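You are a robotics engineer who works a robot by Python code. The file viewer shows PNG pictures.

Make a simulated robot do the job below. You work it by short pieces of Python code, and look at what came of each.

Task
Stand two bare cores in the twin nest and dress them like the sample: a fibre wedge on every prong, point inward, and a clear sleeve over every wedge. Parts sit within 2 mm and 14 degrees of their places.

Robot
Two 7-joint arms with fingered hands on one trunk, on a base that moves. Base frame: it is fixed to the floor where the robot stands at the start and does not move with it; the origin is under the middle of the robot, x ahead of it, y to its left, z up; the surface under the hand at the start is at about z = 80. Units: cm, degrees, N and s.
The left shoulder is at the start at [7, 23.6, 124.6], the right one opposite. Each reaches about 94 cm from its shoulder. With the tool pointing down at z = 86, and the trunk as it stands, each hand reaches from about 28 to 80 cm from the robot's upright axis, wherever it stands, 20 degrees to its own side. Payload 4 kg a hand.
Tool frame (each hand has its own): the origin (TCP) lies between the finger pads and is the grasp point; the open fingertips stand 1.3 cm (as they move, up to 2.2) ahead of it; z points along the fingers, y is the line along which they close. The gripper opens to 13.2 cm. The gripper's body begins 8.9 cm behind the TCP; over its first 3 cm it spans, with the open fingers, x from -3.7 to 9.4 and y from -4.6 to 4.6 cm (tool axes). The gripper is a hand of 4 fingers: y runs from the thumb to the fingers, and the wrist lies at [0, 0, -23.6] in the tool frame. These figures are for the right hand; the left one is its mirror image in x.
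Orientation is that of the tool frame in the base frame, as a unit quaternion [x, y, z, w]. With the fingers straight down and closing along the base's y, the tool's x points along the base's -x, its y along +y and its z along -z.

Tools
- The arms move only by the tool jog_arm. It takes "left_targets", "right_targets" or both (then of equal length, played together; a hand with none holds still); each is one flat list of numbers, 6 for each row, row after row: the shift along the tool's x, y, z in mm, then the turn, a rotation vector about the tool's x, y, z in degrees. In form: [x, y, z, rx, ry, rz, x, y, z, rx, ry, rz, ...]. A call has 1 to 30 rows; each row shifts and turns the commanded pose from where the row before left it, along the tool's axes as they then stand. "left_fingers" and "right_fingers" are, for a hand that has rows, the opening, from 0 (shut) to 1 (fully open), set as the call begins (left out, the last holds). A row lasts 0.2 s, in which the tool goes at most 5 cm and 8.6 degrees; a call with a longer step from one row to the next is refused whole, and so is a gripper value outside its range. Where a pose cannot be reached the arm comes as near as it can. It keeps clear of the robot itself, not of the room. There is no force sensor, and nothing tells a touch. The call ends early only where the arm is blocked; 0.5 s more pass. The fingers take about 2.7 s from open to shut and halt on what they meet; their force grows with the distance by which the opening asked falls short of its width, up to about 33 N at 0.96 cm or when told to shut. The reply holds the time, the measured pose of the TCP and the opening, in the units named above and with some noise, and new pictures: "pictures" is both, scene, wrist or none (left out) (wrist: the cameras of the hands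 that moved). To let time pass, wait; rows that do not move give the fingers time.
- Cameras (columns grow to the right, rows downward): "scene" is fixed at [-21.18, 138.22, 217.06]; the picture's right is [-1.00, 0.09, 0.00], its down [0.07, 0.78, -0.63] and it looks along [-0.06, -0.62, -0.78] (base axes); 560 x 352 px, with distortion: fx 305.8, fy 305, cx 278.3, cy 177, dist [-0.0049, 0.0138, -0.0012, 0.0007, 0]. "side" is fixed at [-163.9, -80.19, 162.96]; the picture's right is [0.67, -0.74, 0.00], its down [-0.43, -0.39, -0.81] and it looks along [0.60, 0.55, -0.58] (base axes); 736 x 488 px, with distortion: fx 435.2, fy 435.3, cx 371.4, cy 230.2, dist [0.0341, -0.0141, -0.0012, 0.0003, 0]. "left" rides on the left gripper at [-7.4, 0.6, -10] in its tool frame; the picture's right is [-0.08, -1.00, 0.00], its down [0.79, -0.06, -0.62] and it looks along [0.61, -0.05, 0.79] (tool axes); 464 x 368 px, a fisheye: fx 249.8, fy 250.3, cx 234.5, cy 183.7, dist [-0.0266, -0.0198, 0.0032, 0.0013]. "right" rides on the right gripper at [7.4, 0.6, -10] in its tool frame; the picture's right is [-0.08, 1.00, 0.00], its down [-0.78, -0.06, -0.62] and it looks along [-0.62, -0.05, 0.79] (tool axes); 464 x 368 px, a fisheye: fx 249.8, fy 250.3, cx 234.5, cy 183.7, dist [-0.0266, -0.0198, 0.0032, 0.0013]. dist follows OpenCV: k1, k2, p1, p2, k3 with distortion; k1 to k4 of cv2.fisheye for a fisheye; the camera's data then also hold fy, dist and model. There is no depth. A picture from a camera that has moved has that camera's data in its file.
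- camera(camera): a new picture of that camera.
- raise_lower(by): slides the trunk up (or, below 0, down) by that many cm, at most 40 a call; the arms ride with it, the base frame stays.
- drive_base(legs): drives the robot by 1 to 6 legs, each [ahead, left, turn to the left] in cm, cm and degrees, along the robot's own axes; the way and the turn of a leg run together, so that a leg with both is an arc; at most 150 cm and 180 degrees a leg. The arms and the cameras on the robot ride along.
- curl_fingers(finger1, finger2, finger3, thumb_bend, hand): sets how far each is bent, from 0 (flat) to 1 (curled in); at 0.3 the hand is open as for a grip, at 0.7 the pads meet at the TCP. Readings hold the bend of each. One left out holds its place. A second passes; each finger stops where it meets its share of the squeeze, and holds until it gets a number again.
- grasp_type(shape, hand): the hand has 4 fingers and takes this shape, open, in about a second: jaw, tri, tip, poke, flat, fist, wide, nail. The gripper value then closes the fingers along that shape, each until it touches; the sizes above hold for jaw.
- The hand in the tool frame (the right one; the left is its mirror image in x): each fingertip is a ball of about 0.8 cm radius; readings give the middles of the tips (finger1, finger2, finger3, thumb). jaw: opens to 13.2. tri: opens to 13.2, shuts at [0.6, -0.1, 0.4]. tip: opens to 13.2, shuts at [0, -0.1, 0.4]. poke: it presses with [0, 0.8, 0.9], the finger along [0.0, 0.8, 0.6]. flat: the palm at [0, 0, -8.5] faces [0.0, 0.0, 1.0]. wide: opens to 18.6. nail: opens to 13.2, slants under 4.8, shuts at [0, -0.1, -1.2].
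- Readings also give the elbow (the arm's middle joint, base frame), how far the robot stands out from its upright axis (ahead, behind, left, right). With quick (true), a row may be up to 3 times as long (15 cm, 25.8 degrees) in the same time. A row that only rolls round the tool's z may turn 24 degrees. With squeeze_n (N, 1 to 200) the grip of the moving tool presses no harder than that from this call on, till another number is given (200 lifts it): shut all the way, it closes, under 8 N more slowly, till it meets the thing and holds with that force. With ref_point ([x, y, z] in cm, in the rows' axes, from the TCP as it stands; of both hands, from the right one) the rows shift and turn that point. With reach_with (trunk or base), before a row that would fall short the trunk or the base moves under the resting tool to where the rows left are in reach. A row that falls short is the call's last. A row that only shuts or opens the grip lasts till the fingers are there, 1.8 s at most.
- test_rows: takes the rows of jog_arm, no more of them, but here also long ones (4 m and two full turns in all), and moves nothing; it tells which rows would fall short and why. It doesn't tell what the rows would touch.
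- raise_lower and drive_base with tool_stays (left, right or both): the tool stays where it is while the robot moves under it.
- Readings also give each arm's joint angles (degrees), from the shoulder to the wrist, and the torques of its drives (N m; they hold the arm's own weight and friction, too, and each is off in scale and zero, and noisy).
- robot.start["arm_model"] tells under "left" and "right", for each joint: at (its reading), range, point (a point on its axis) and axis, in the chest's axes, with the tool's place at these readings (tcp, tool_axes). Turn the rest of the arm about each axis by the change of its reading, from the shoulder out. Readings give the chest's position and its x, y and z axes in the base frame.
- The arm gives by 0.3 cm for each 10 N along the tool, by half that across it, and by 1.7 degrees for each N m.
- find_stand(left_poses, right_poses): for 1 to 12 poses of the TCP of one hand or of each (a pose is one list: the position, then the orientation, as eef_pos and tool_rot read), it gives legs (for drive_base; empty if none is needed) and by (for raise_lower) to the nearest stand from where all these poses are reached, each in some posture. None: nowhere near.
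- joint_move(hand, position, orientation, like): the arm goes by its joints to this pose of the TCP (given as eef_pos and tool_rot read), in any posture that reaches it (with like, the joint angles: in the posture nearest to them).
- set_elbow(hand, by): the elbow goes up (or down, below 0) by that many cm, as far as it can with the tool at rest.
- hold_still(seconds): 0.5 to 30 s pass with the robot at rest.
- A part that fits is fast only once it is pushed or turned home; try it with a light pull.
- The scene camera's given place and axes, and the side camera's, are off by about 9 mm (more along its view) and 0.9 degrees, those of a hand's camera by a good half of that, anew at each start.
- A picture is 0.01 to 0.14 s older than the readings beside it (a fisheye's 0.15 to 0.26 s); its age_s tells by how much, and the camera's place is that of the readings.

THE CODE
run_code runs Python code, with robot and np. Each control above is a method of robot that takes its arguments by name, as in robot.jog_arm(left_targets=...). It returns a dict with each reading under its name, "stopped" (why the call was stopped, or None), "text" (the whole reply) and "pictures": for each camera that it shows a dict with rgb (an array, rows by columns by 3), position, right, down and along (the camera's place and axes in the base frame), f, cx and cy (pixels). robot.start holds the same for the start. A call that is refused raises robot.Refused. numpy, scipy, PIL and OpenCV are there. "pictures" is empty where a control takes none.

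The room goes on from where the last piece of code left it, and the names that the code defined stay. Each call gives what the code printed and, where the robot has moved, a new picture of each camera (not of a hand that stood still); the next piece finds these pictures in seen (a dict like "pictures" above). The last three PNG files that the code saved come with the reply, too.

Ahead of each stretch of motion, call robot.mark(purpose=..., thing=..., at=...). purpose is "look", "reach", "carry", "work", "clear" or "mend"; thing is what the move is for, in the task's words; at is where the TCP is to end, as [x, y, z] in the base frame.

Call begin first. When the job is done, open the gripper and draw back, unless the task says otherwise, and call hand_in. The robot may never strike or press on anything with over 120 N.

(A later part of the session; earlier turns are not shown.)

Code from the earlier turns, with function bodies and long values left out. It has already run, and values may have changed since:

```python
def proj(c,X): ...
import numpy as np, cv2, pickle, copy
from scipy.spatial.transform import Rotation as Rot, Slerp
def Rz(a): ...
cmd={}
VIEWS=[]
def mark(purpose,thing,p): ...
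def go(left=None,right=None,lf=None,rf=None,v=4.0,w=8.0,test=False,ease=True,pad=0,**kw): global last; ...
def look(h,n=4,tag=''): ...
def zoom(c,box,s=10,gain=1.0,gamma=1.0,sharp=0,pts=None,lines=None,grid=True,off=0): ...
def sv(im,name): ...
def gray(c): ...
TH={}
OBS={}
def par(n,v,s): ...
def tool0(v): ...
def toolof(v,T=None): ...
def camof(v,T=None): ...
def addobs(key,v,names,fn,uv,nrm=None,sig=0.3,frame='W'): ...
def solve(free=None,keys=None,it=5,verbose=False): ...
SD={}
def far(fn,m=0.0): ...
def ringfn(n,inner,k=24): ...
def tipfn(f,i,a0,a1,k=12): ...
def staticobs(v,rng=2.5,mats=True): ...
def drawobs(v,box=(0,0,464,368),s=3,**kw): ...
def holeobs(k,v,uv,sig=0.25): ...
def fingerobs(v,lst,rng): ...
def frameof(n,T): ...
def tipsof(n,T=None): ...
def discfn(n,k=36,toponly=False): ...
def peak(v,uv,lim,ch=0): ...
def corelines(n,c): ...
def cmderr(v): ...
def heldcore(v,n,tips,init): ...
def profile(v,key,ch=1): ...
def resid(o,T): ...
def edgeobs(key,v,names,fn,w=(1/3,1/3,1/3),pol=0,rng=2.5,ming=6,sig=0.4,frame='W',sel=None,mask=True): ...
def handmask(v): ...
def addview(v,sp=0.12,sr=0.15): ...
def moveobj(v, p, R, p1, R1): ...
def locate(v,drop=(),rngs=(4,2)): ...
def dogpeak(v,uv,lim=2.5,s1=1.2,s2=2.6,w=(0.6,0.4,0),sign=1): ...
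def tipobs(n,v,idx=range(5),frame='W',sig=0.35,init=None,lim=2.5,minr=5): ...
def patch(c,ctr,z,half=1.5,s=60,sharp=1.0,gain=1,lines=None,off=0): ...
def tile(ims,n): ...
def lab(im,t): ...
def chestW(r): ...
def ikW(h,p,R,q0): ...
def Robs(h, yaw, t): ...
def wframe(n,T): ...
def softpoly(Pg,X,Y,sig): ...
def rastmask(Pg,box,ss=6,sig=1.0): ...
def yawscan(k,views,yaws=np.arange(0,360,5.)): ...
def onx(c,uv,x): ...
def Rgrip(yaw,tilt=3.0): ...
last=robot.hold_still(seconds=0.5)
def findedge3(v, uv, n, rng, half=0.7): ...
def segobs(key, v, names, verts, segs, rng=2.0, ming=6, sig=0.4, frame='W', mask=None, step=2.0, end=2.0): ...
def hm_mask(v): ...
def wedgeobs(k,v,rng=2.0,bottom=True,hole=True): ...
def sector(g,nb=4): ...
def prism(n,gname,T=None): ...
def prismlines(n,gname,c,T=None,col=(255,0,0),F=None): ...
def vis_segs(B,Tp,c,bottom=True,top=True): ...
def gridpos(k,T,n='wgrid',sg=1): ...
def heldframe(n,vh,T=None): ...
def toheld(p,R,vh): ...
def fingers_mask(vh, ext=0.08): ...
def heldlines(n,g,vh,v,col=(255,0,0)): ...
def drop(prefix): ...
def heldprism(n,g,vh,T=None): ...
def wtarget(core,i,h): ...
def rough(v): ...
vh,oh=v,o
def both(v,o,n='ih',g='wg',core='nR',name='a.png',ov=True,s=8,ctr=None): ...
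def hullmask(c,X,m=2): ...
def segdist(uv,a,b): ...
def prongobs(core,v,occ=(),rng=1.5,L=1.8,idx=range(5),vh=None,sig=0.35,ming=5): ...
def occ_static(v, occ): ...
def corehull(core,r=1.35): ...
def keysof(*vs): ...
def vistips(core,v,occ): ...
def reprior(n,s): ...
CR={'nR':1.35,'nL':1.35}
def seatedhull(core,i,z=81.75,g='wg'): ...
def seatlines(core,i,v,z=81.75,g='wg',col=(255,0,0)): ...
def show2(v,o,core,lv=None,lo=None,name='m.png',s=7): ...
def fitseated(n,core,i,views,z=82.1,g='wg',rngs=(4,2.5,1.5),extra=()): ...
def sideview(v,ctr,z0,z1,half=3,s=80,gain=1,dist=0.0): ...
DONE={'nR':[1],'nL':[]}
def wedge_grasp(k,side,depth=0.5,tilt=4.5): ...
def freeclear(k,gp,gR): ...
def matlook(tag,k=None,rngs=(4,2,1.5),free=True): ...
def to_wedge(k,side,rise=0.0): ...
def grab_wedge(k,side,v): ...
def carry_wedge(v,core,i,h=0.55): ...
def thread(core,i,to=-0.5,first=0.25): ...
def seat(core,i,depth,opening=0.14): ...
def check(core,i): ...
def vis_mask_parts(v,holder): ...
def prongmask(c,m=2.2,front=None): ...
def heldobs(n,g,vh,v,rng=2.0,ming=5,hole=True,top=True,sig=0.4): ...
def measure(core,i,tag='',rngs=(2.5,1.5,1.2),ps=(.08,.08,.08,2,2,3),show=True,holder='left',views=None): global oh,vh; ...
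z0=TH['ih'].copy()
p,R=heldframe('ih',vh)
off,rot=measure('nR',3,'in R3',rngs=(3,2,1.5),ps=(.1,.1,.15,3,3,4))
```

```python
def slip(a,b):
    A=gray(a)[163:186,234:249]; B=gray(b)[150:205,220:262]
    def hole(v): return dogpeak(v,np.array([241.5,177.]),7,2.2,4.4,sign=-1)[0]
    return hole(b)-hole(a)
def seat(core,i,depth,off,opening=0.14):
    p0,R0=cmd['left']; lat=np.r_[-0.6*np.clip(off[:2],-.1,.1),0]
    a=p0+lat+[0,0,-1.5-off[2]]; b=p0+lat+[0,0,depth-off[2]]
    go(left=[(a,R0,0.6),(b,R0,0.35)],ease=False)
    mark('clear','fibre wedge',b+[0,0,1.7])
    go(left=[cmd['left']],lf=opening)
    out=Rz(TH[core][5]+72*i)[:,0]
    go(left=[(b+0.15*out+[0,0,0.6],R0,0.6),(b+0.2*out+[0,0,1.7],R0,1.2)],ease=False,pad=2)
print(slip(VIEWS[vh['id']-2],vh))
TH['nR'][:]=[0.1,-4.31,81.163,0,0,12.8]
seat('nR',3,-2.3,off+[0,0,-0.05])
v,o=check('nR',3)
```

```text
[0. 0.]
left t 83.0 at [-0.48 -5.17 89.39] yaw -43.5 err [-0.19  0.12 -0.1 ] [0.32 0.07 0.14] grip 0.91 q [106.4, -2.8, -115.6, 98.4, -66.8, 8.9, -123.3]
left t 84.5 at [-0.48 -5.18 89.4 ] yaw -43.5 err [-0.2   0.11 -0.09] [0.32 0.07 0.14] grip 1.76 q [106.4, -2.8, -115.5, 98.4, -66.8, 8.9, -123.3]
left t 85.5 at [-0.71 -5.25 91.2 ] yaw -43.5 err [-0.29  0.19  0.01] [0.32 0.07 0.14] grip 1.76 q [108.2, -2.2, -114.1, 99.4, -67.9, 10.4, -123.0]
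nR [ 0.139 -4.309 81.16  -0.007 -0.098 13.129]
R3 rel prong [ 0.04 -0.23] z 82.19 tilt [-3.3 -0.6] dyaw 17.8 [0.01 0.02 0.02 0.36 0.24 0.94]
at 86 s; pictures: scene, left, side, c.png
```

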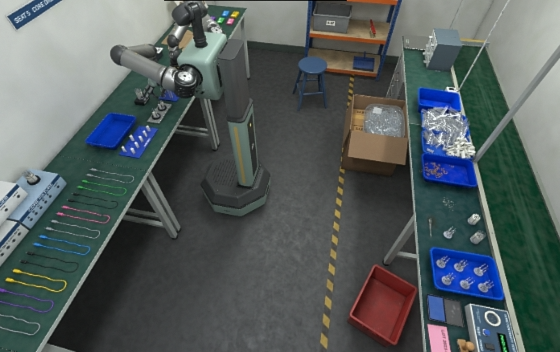

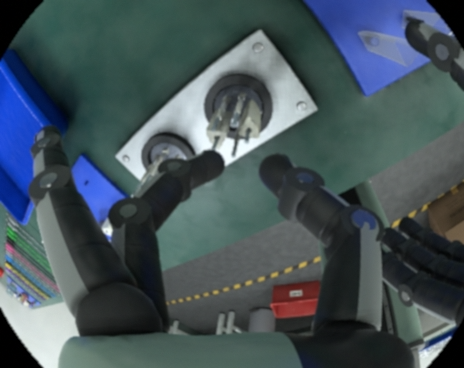

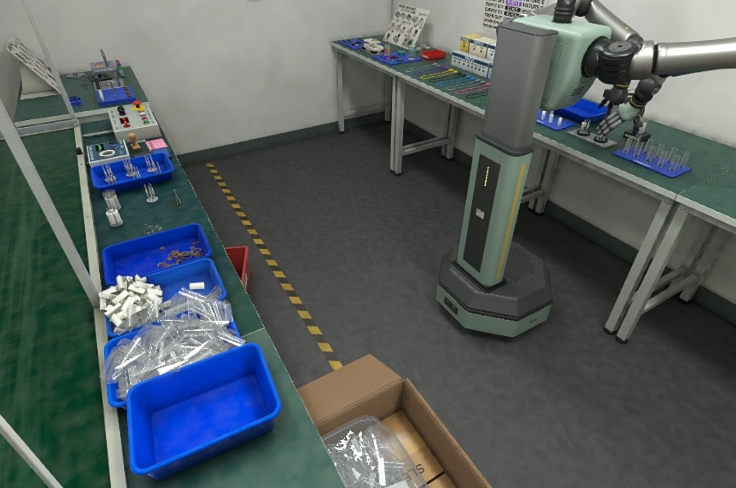

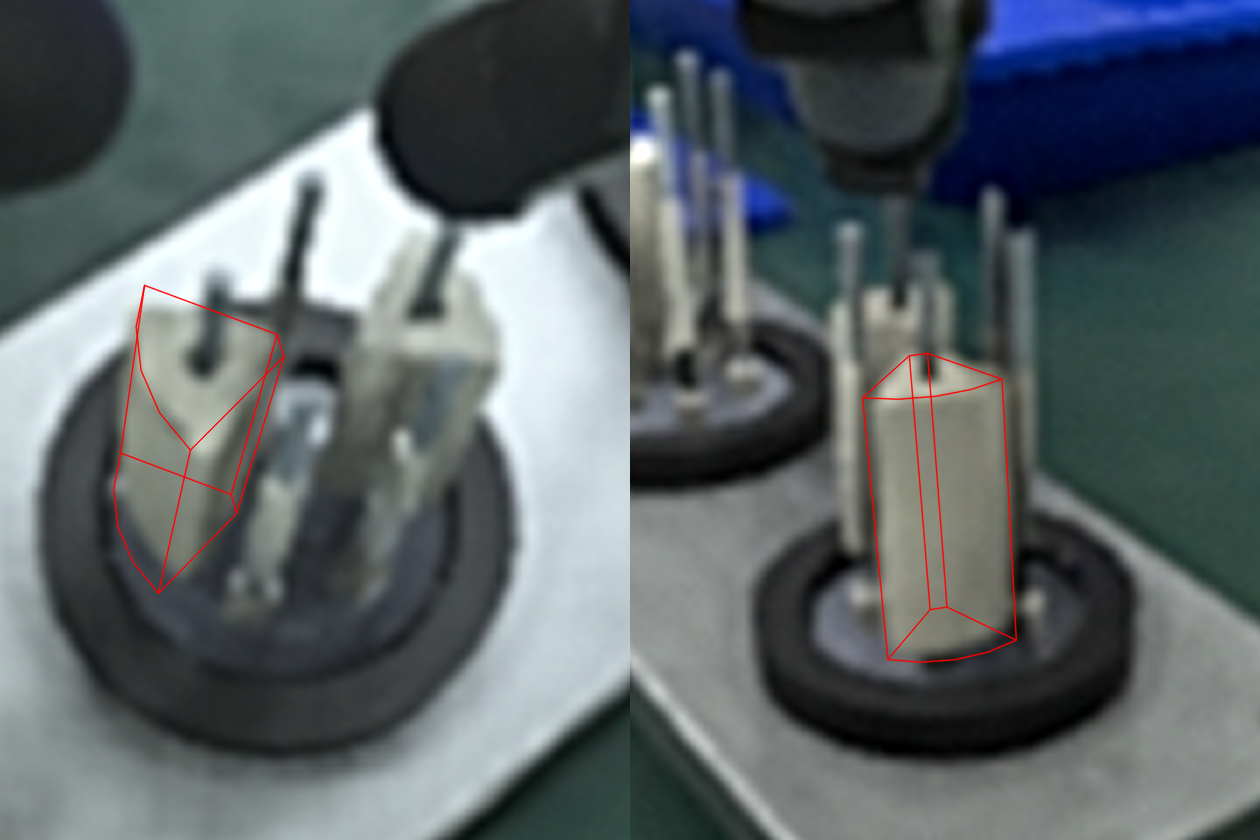

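```python
def toplines(core,i,dy=0,z=82.16,col=(255,0,0),g='wg'):
    p,R=wtarget(core,i,0); V=np.c_[sector(TH[g]),np.zeros(7)]@(R@Rz(dy)).T+p; return (np.vstack([V,V[:1]]),col)
def coretop(v,core,z=86.16,s=130,half=2.3,gain=1.3,off=40,lines=True):
    return patch(camof(v),TH[core],z,half,s,sharp=1.2,gain=gain,off=off,lines=[toplines(core,i) for i in DONE[core]] if lines else None)
sv(tile([coretop(v,'nR'),coretop(v,'nR',lines=False),coretop(o,'nR',gain=1.8,off=20),coretop(o,'nR',gain=1.8,off=20,lines=False)],2),'a.png')
```

```text
at 86 s; pictures: a.png
```

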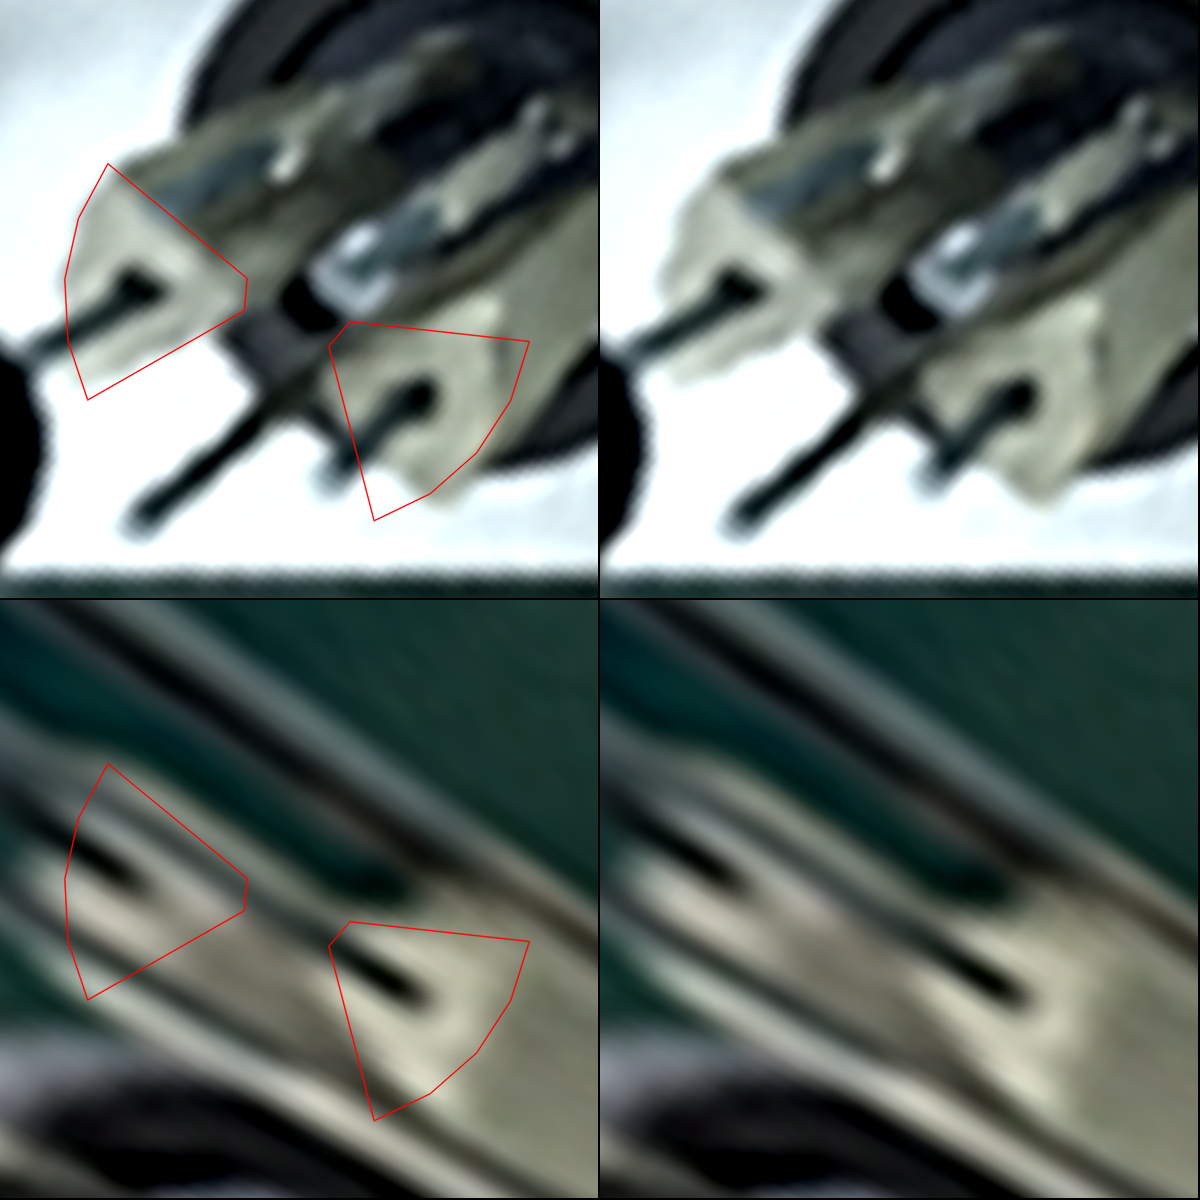

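```python
o2=look('right',16,tag='obs sleeves'); locate(o2,['rL1','rR1'])
sv(zoom(o2,(0,5,175,180),7,sharp=1.5,gain=1.9),'a.png')
par('sgrid',[-1.03,-17.35,-0.15],1)
c=camof(o2)
sv(tile([patch(c,gridpos(k,TH,'sgrid',-1),z,1.6,130,sharp=1.5,gain=1.9) for z in(87.63,80.63) for k in(0,1,6)],3),'b.png')
```

```text
at 86 s; pictures: a.png, b.png
```

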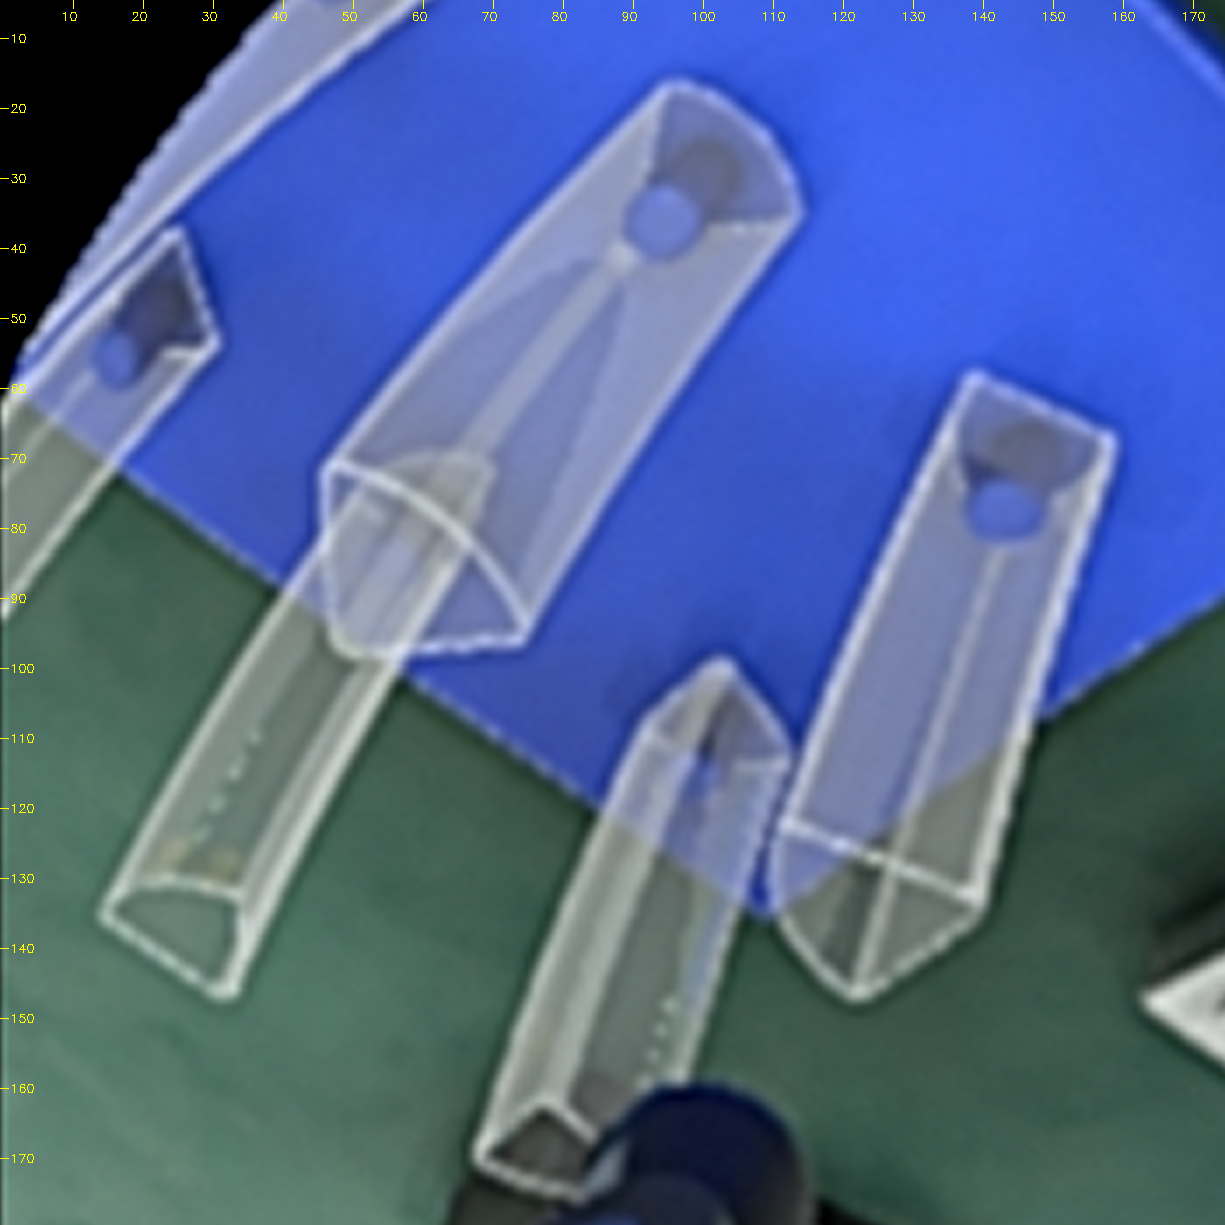

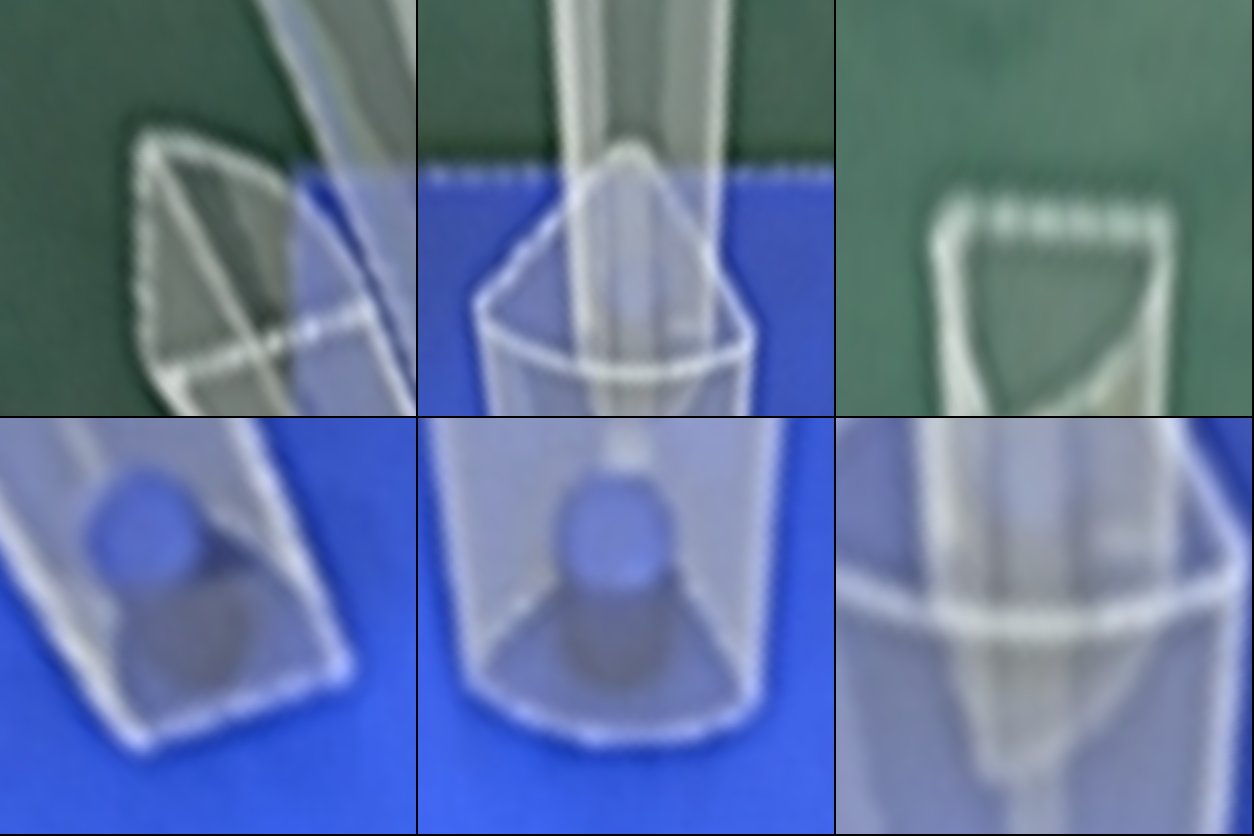

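```python
[OBS.pop(k) for k in keysof(o2)]
lib11=r'''
ZW=82.16; DY={}; DP={}
def grads(v):
    if 'gx' not in v:
        im=cv2.GaussianBlur(v['rgbf'],(0,0),0.5); v['gx']=np.gradient(im,axis=1); v['gy']=np.gradient(im,axis=0)
    return v['gx'],v['gy']
def samp(im,uv): return cv2.remap(im,uv[None,:,0].astype(np.float32),uv[None,:,1].astype(np.float32),cv2.INTER_LINEAR)[0]
def wedgeverts(core,i,dy=None,dp=None,z=None):
    dy=DY.get((core,i),0) if dy is None else dy; dp=DP.get((core,i),np.zeros(2)) if dp is None else dp
    p,R=wtarget(core,i,0); p=np.r_[p[:2]+dp,z or ZW]; V=np.c_[sector(TH['wg']),np.zeros(7)]@(R@Rz(dy)).T+p
    return V,V+[0,0,TH['wg'][4]]
def hidden_by(c,X,B,Tp,m=0.06):
    # is the line of sight to X cut by the upright prism B..Tp ?
    t=np.linspace(0,1,40)[None,:,None]; d=c['position']-X; d=d/np.linalg.norm(d,axis=1,keepdims=True)
    Q=X[:,None]+d[:,None]*(0.1+6*t); ins=(Q[...,2]>B[0,2])&(Q[...,2]<Tp[0,2]+m)
    for a,b in zip(B,np.roll(B,-1,0)):
        n=np.array([b[1]-a[1],a[0]-b[0]]); n/=np.linalg.norm(n); ins&=((Q[...,:2]-a[:2])@n<m)
    return ins.any(1)
def wedgescore(core,i,v,dy,dp,vh=None,cache=None,z=None):
    c=cache['c']; B,Tp=wedgeverts(core,i,dy,dp,z); V=np.vstack([B,Tp]); segs=vis_segs(B,Tp,c,bottom=True)
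    X=[];Tg=[];Wt=[]
    for a,b in segs:
        L=np.linalg.norm(V[a]-V[b]); k=max(2,int(L/0.12)); u=((np.arange(k)+.5)/k)[:,None]
        X.append(V[a]*(1-u)+V[b]*u); Tg.append(np.tile(V[b]-V[a],(k,1))/L); Wt.append(np.full(k,L/k*(1 if min(a,b)>=7 else 0.3)))
    X,Tg,Wt=np.vstack(X),np.vstack(Tg),np.concatenate(Wt); uv=proj(c,X); t=proj(c,X+0.02*Tg)-uv; ln=np.linalg.norm(t,axis=1); t/=ln[:,None]
    gx,gy=grads(v); g=np.linalg.norm(samp(gx,uv)*(-t[:,1:])+samp(gy,uv)*t[:,:1],axis=1)/1.73
    ok=~cache['mask'](X,uv); w=Wt*ln*50*ok
    return (w*(np.sqrt(g)-1.6)).sum()/10
def mkcache(core,i,v,vh=None,extra=()):
    c=camof(v); pl=[(proj(c,t),proj(c,t-[0,0,1.7 if j in DONE[n] else 5.8]),250/np.linalg.norm(t-c['position']),np.linalg.norm((t-c['position'])[:2])) for n in('nR','nL') for j,t in enumerate(tipsof(n))]
    oth=[wedgeverts(n,j) for n in DONE for j in DONE[n] if (n,j)!=(core,i) and (n==core or v['hand']!='left' or True)]+list(extra)
    oth=[x for x in oth if hullmask(c,np.vstack(x),25)(proj(c,tipsof(core)[i]-[0,0,3])[None])[0]]
    fm=fingers_mask(vh) if vh is not None else None
    def mask(X,uv):
        h=hm_mask(v)(X,uv,c) if vh is not v else np.zeros(len(X),bool); D=np.linalg.norm((X-c['position'])[:,:2],axis=1)
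        for a,b,s,d in pl: h|=(segdist(uv,a,b)<0.16*s+1.2)&(d<D+0.3)
        for B,Tp in oth: h|=hidden_by(c,X,B,Tp)
        if fm is not None: h|=fm(X,uv,c)
        return h
    return dict(c=c,mask=mask)
def wedgeyaw(core,i,views,vh=None,rng=(-45,45),verbose=True):
    ca=[mkcache(core,i,v,vh) for v in views]
    f=lambda dy,dp:sum(wedgescore(core,i,v,dy,np.array(dp),vh,k) for v,k in zip(views,ca))-0.15*(np.hypot(*dp)/0.05)**2
    ys=np.arange(rng[0],rng[1]+1,3.); G=[(a,b) for a in(-.05,0,.05) for b in(-.05,0,.05)]
    Sx=np.array([[f(y,d) for d in G] for y in ys]); j,k=np.unravel_index(Sx.argmax(),Sx.shape)
    from scipy.optimize import minimize
    x0=np.r_[ys[j]/50,G[k]]; r=minimize(lambda x:-f(x[0]*50,x[1:]),x0,method='Nelder-Mead',options=dict(initial_simplex=np.vstack([x0,x0+0.03*np.eye(3)]),xatol=2e-3,fatol=1e-2))
    DY[(core,i)]=r.x[0]*50; DP[(core,i)]=r.x[1:]
    m=Sx.max(1); far=np.abs(ys-ys[j])>8
    if verbose: print(core,i,'turn %.1f'%DY[(core,i)],'shift',r.x[1:].round(2),'score %.1f'%-r.fun,'next %.1f'%(m[far].max() if far.any() else 0))
    return DY[(core,i)]
def coretop(v,core,z=None,s=120,half=2.3,gain=1.25,off=30,lines=True):
    L=[]
    for i in DONE[core]:
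        Tp=wedgeverts(core,i)[1]; L.append(np.vstack([Tp,Tp[:1]]))
    return patch(camof(v),TH[core],z or ZW+4.0,half,s,sharp=1.2,gain=gain,off=off,lines=L if lines else None)
'''
exec(lib11)
for it in range(2):
    for i in(3,1): wedgeyaw('nR',i,[v,o],v)
for i in(3,1): wedgeyaw('nR',i,[v],v)
a=[x for x in VIEWS if x['tag']=='up nL1'][0]; b=[x for x in VIEWS if x['tag']=='obs up nL1'][0]
wedgeyaw('nL',1,[a,b],a)
sv(tile([coretop(v,'nR'),coretop(a,'nL')],2),'a.png')
```

```text
nR 3 turn 24.1 shift [0.03 0.  ] score 24.5 next 20.1
nR 1 turn -1.0 shift [-0.01  0.05] score 17.5 next 16.9
nR 3 turn 24.1 shift [0.03 0.  ] score 24.5 next 20.1
nR 1 turn -1.0 shift [-0.01  0.05] score 17.5 next 16.9
nR 3 turn 24.2 shift [ 0.01 -0.  ] score 14.7 next 10.2
nR 1 turn -1.0 shift [-0.    0.04] score 14.4 next 13.2
nL 1 turn 3.9 shift [ 0.11 -0.02] score 19.4 next 17.9
at 86 s; pictures: a.png
```

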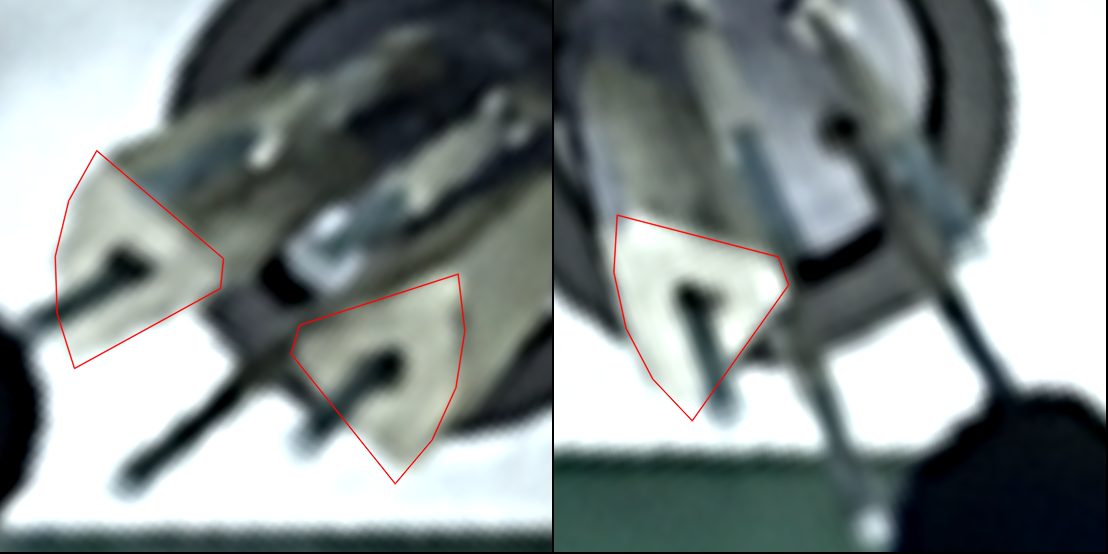

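```python
def nestlook(tag,core,holder='left',fitcore=True):
    v=look(holder,3,tag=tag); o=look('right' if holder=='left' else 'left',3,tag='obs '+tag)
    for vv in(v,o):
        addview(vv)
        if vv is o:
            po_,Ro_=toolof(oh); p0_,R0_=tool0(o); par('v%d'%o['id'],np.r_[po_-p0_,Rot.from_matrix(Ro_@R0_.T).as_rotvec(degrees=True)],[.03]*3+[.06]*3)
        for rng in((4,2) if vv is v else (1.5,)):
            staticobs(vv,rng); [OBS.pop((vv['id'],k),None) for k in('rL1','rR1')]
            occ_static(vv,[corehull(n,CR[n]) for n in CR]); solve(['v%d'%vv['id']],keysof(vv))
    if fitcore:
        TH[core][3:5]=0; reprior(core,[.08,.08,.005,.05,.05,1.5])
        for rng in(2.5,1.5):
            for vv in(v,o): prongobs(core,vv,rng=rng,L=1.45,vh=v)
            vistips(core,v,[]); solve([core],keysof(v,o))
    for k in keysof(v,o): OBS.pop(k)
    print(tag,TH[core],'cmderr',cmderr(v)[0]); return v,o
def radial(core,i):
    R=Rz(TH[core][5]+72*i); return R[:,0],R[:,1]
u,t=radial('nR',3); P3=tipsof('nR')[3]; p0,R0=cmd['left']; e=cmderr(v)[0]
th=np.array([0,-3.4,0.33]); tgt=np.r_[P3[:2],85.2]+2.0*u+0.15*t-R0@th-e
print(tgt,p0,[(tgt+R0@f).round(1) for f in([0,3.25,.5],[2.3,9.9,-.8],[-2.3,9.9,-.8])])
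mark('mend','fibre wedge',tgt)
go(left=[(np.r_[tgt[:2],90.6],R0,0.4),(np.r_[tgt[:2],89.8],R0,0.5),(tgt,R0,1.5)],lf=0.37,ease=False,pad=2)
v,o=nestlook('thumb by R3','nR')
pt,Rt=toolof(v); T_=pt+Rt@np.array(last['left_fingertips'][3]); u,t=radial('nR',3); P3=tipsof('nR')[3]; print('thumb',(T_-P3)@u,(T_-P3)@t,T_[2])
wedgeyaw('nR',3,[v],v)
sv(tile([coretop(v,'nR',half=3,s=110),zoom(v,(190,110,320,230),5,sharp=1)],2),'a.png')
```

```text
[ 0.707 -4.686 85.929] [-0.418 -5.443 91.191] [array([ 3. , -2.3, 85.8]), array([ 5.8,  4. , 87.7]), array([ 9.1,  0.8, 87.8])]
left t 87.6 at [ 0.5  -4.36 86.01] yaw -43.5 err [-0.21  0.33  0.08] [0.21 0.1  0.13] grip 4.74 q [102.9, -2.9, -118.7, 95.7, -64.6, 6.2, -125.7]
thumb by R3 [ 0.107 -4.262 81.159  0.001 -0.002 14.64 ] cmderr [-0.221  0.341  0.074]
thumb 2.0010283109619404 0.06703929126719059 85.27330329744856
nR 3 turn 32.2 shift [-0.06 -0.  ] score 21.4 next 15.6
at 88 s; pictures: scene, left, side, a.png
```

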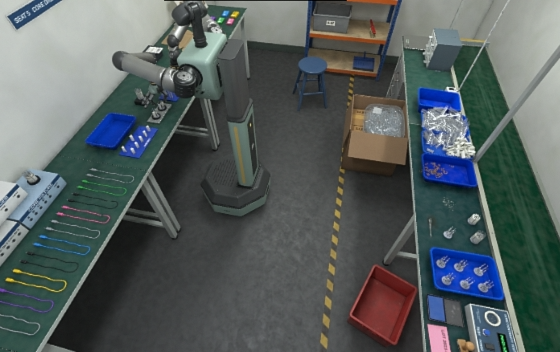

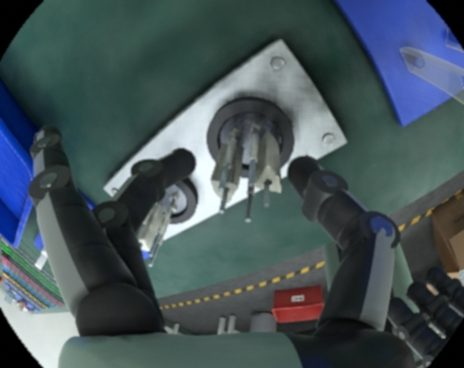

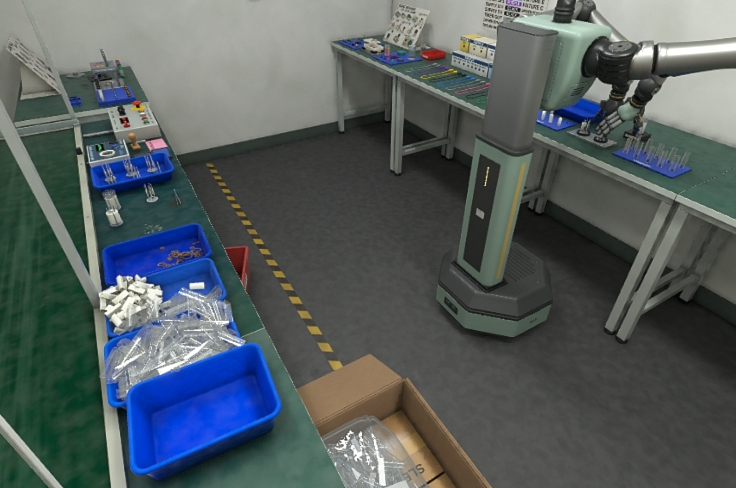

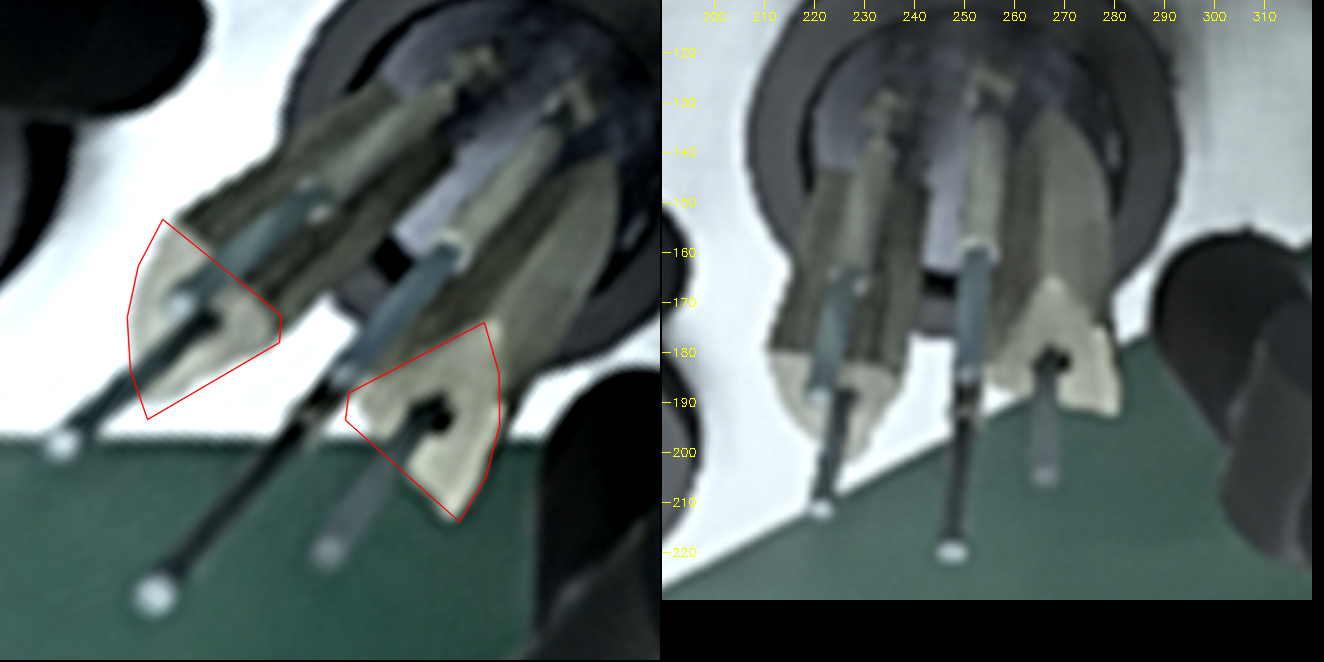

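```python
def thumbpos(v,core,i,k=3):
    pt,Rt=toolof(v); T_=pt+Rt@np.array(v['read'][v['hand']+'_fingertips'][k]); u,t=radial(core,i); d=T_-tipsof(core)[i]; return np.array([d@u,d@t,T_[2]])
p0,R0=cmd['left']; a=thumbpos(v,'nR',3)
go(left=[(p0+(1.75-a[0])*u+(0.17-a[1])*t,R0,0.27),(p0+(1.5-a[0])*u+(0.17-a[1])*t,R0,0.125),(p0+(1.48-a[0])*u+(-0.15-a[1])*t,R0,0.107)],ease=False,pad=2)
v,o=nestlook('rolled R3','nR'); print(thumbpos(v,'nR',3))
wedgeyaw('nR',3,[v],v)
sv(tile([coretop(v,'nR',half=3,s=110),zoom(v,(190,110,320,230),5,sharp=1)],2),'a.png')
```

```text
left t 89.5 at [ 0.69 -3.93 85.92] yaw -43.4 err [-0.18  0.21 -0.01] [0.32 0.07 0.24] grip 4.74 q [102.8, -2.3, -119.0, 96.0, -64.4, 5.9, -126.0]
rolled R3 [ 0.091 -4.285 81.158  0.003 -0.004 13.092] cmderr [-0.244  0.187 -0.083]
[ 1.586  0.    85.11 ]
nR 3 turn 30.3 shift [0.   0.03] score 18.8 next 13.9
at 90 s; pictures: scene, left, side, a.png
```

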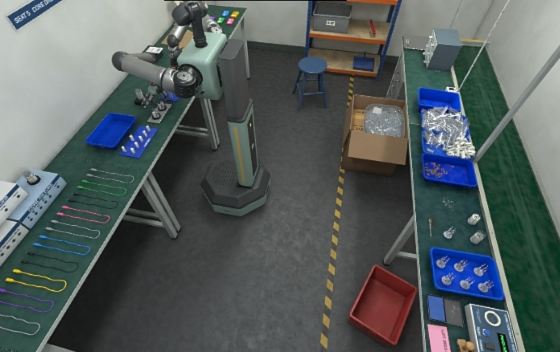

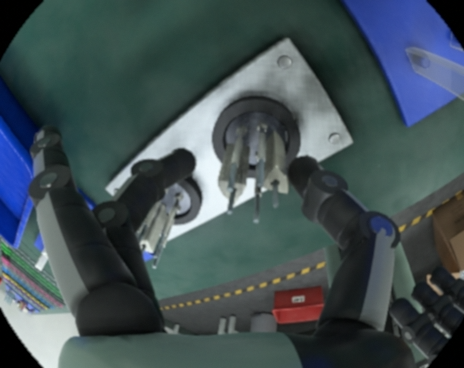

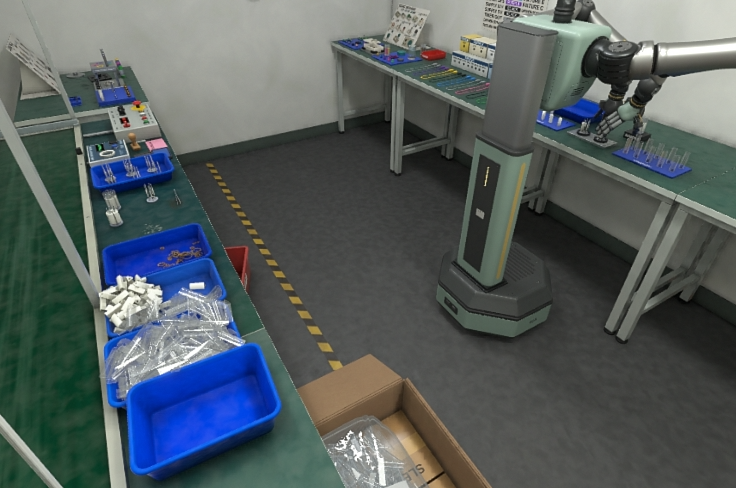

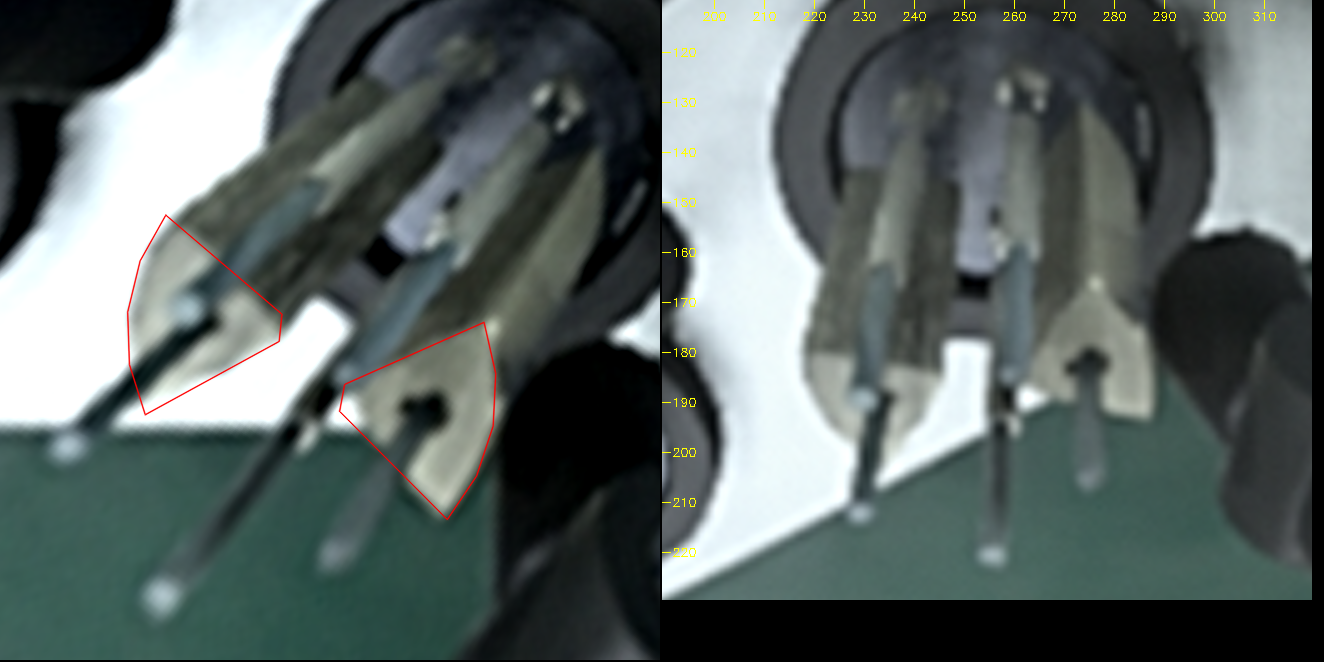

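```python
p0,R0=cmd['left']
go(left=[(p0-0.14*u,R0,0.14),(p0-0.2*u-0.28*t,R0,0.1)],ease=False,pad=2)
v,o=nestlook('rolled2 R3','nR'); print(thumbpos(v,'nR',3))
wedgeyaw('nR',3,[v],v)
sv(tile([coretop(v,'nR',half=3,s=110),zoom(v,(190,110,320,230),5,sharp=1)],2),'a.png')
```

```text
left t 90.8 at [ 0.51 -3.69 85.77] yaw -43.5 err [-0.27  0.13 -0.16] [ 0.18 -0.01  0.13] grip 4.71 q [102.9, -1.8, -119.0, 96.8, -64.3, 5.6, -125.9]
rolled2 R3 [ 0.136 -4.298 81.16   0.001 -0.001 13.349] cmderr [-0.3    0.162 -0.12 ]
[ 1.467 -0.37  85.074]
nR 3 turn 14.0 shift [ 0.06 -0.01] score 18.4 next 15.4
at 91 s; pictures: scene, left, side, a.png
```

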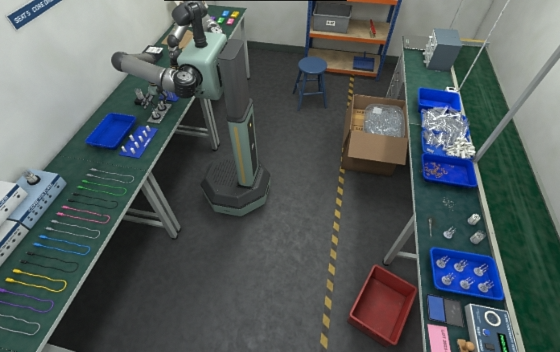

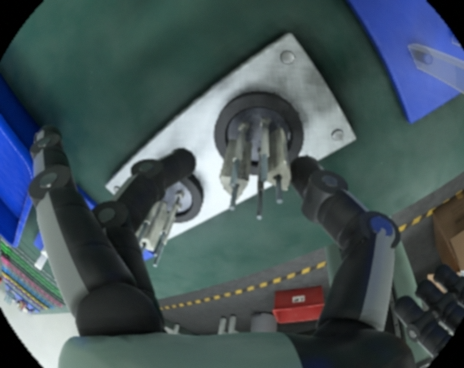

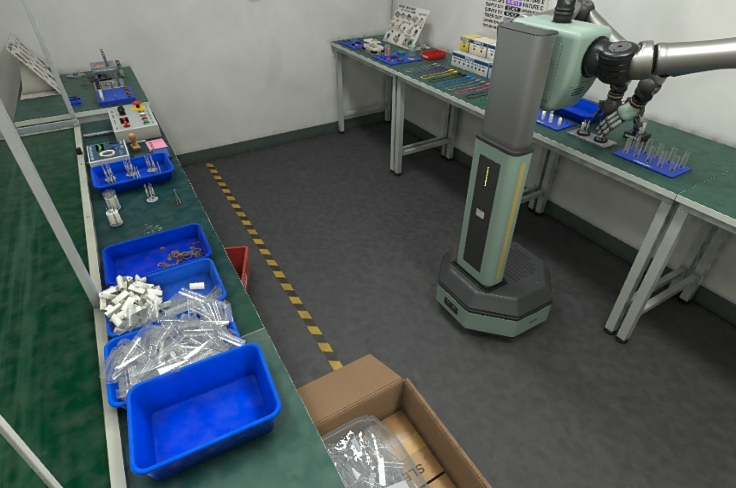

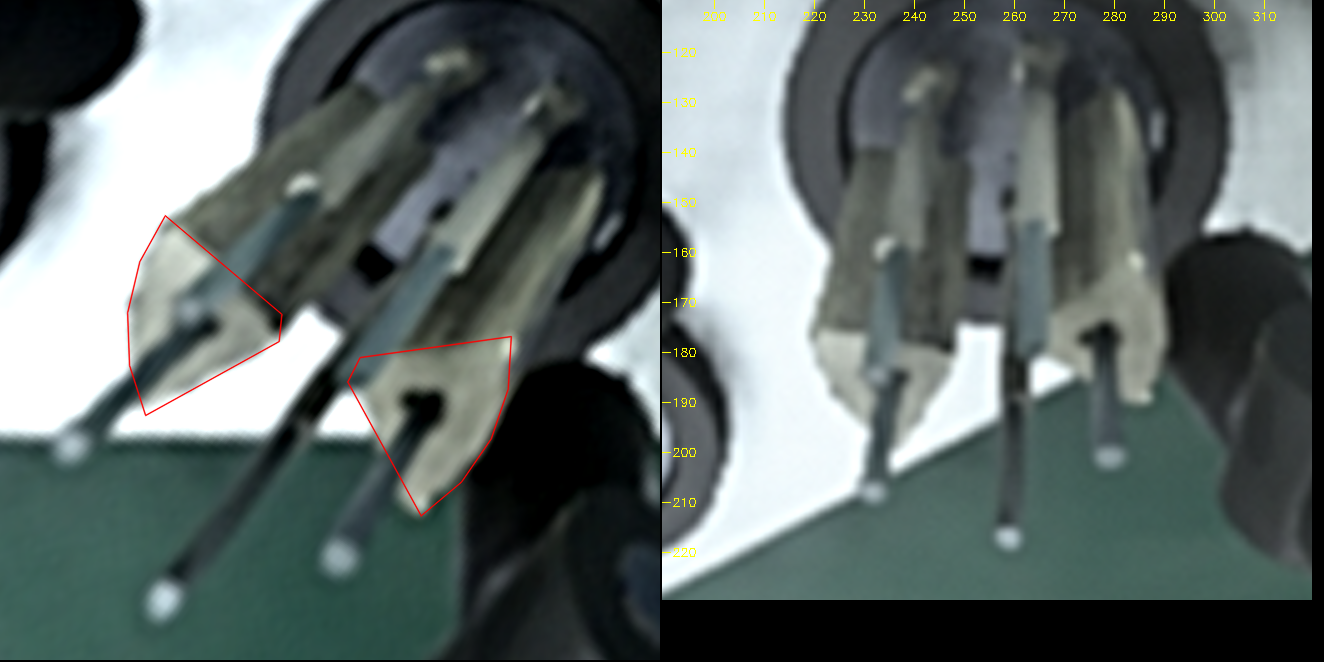

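```python
p0,R0=cmd['left']
go(left=[(p0-0.07*u-0.17*t,R0,0.1)],ease=False,pad=2)
v,o=nestlook('rolled3 R3','nR'); print(thumbpos(v,'nR',3))
wedgeyaw('nR',3,[v],v); wedgeyaw('nR',1,[v],v)
sv(tile([coretop(v,'nR',half=3,s=110),zoom(v,(190,110,320,230),5,sharp=1)],2),'a.png')
```

```text
left t 91.7 at [ 0.54 -3.62 85.83] yaw -43.5 err [-0.16  0.04 -0.1 ] [ 0.18 -0.01  0.13] grip 4.72 q [102.9, -1.6, -119.0, 97.0, -64.3, 5.5, -125.9]
rolled3 R3 [ 0.234 -4.263 81.159 -0.003  0.006 13.033] cmderr [-0.185  0.124 -0.101]
[ 1.449 -0.468 85.096]
nR 3 turn 6.9 shift [-0.05  0.05] score 17.3 next 14.9
nR 1 turn -5.9 shift [-0.08  0.09] score 25.4 next 21.8
at 92 s; pictures: scene, side, a.png
```

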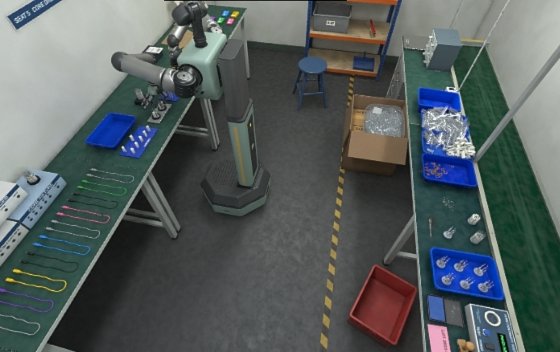

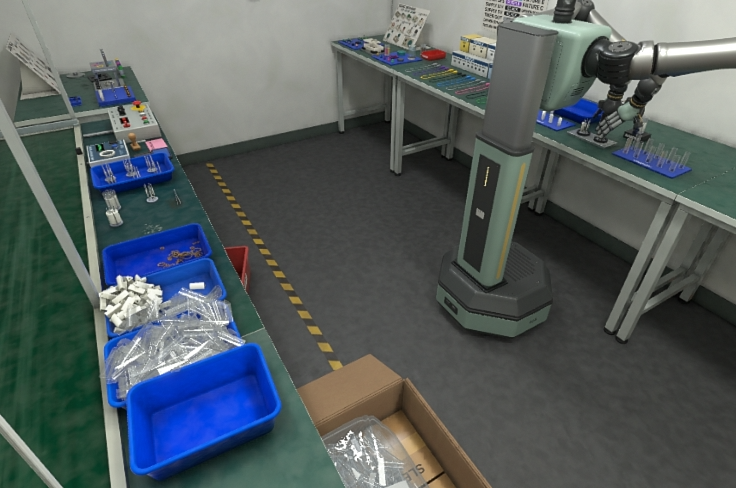

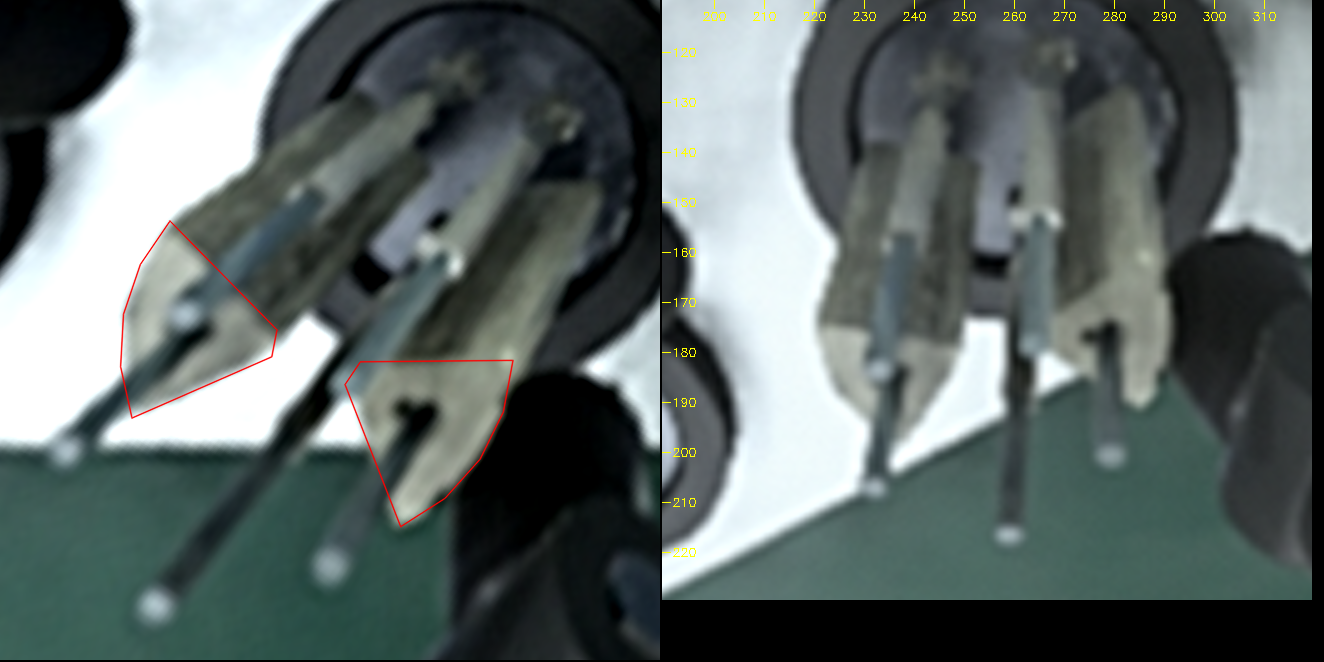

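```python
p0,R0=cmd['left']; p1=p0-0.02*u-0.085*t; d=(1.45*u-0.55*t)/1.55
mark('mend','fibre wedge',p1+0.5*d+[0,0,3.9])
go(left=[(p1,R0,0.09),(p1,R0),(p1+0.15*d,R0,0.15),(p1+0.5*d,R0,0.35),(p1+0.55*d+[0,0,3.9],R0,1.5)],ease=False,pad=2)
v,o=nestlook('after roll R3','nR')
wedgeyaw('nR',3,[v,o],v); wedgeyaw('nR',1,[v,o],v)
sv(tile([coretop(v,'nR',half=3,s=110),coretop(v,'nR',half=3,s=110,lines=False)],2),'a.png')
```

```text
left t 93.4 at [-0.04 -3.74 89.75] yaw -43.5 err [-0.2   0.11 -0.08] [ 0.18 -0.01  0.13] grip 4.72 q [106.9, -0.5, -115.6, 100.0, -67.0, 8.6, -124.3]
after roll R3 [ 0.153 -4.307 81.158  0.007 -0.006 13.411] cmderr [-0.26   0.013 -0.097]
nR 3 turn -2.8 shift [ 0.06 -0.  ] score 23.6 next 21.6
nR 1 turn -8.0 shift [-0.03  0.06] score 19.0 next 16.4
at 93 s; pictures: scene, left, side, a.png
```

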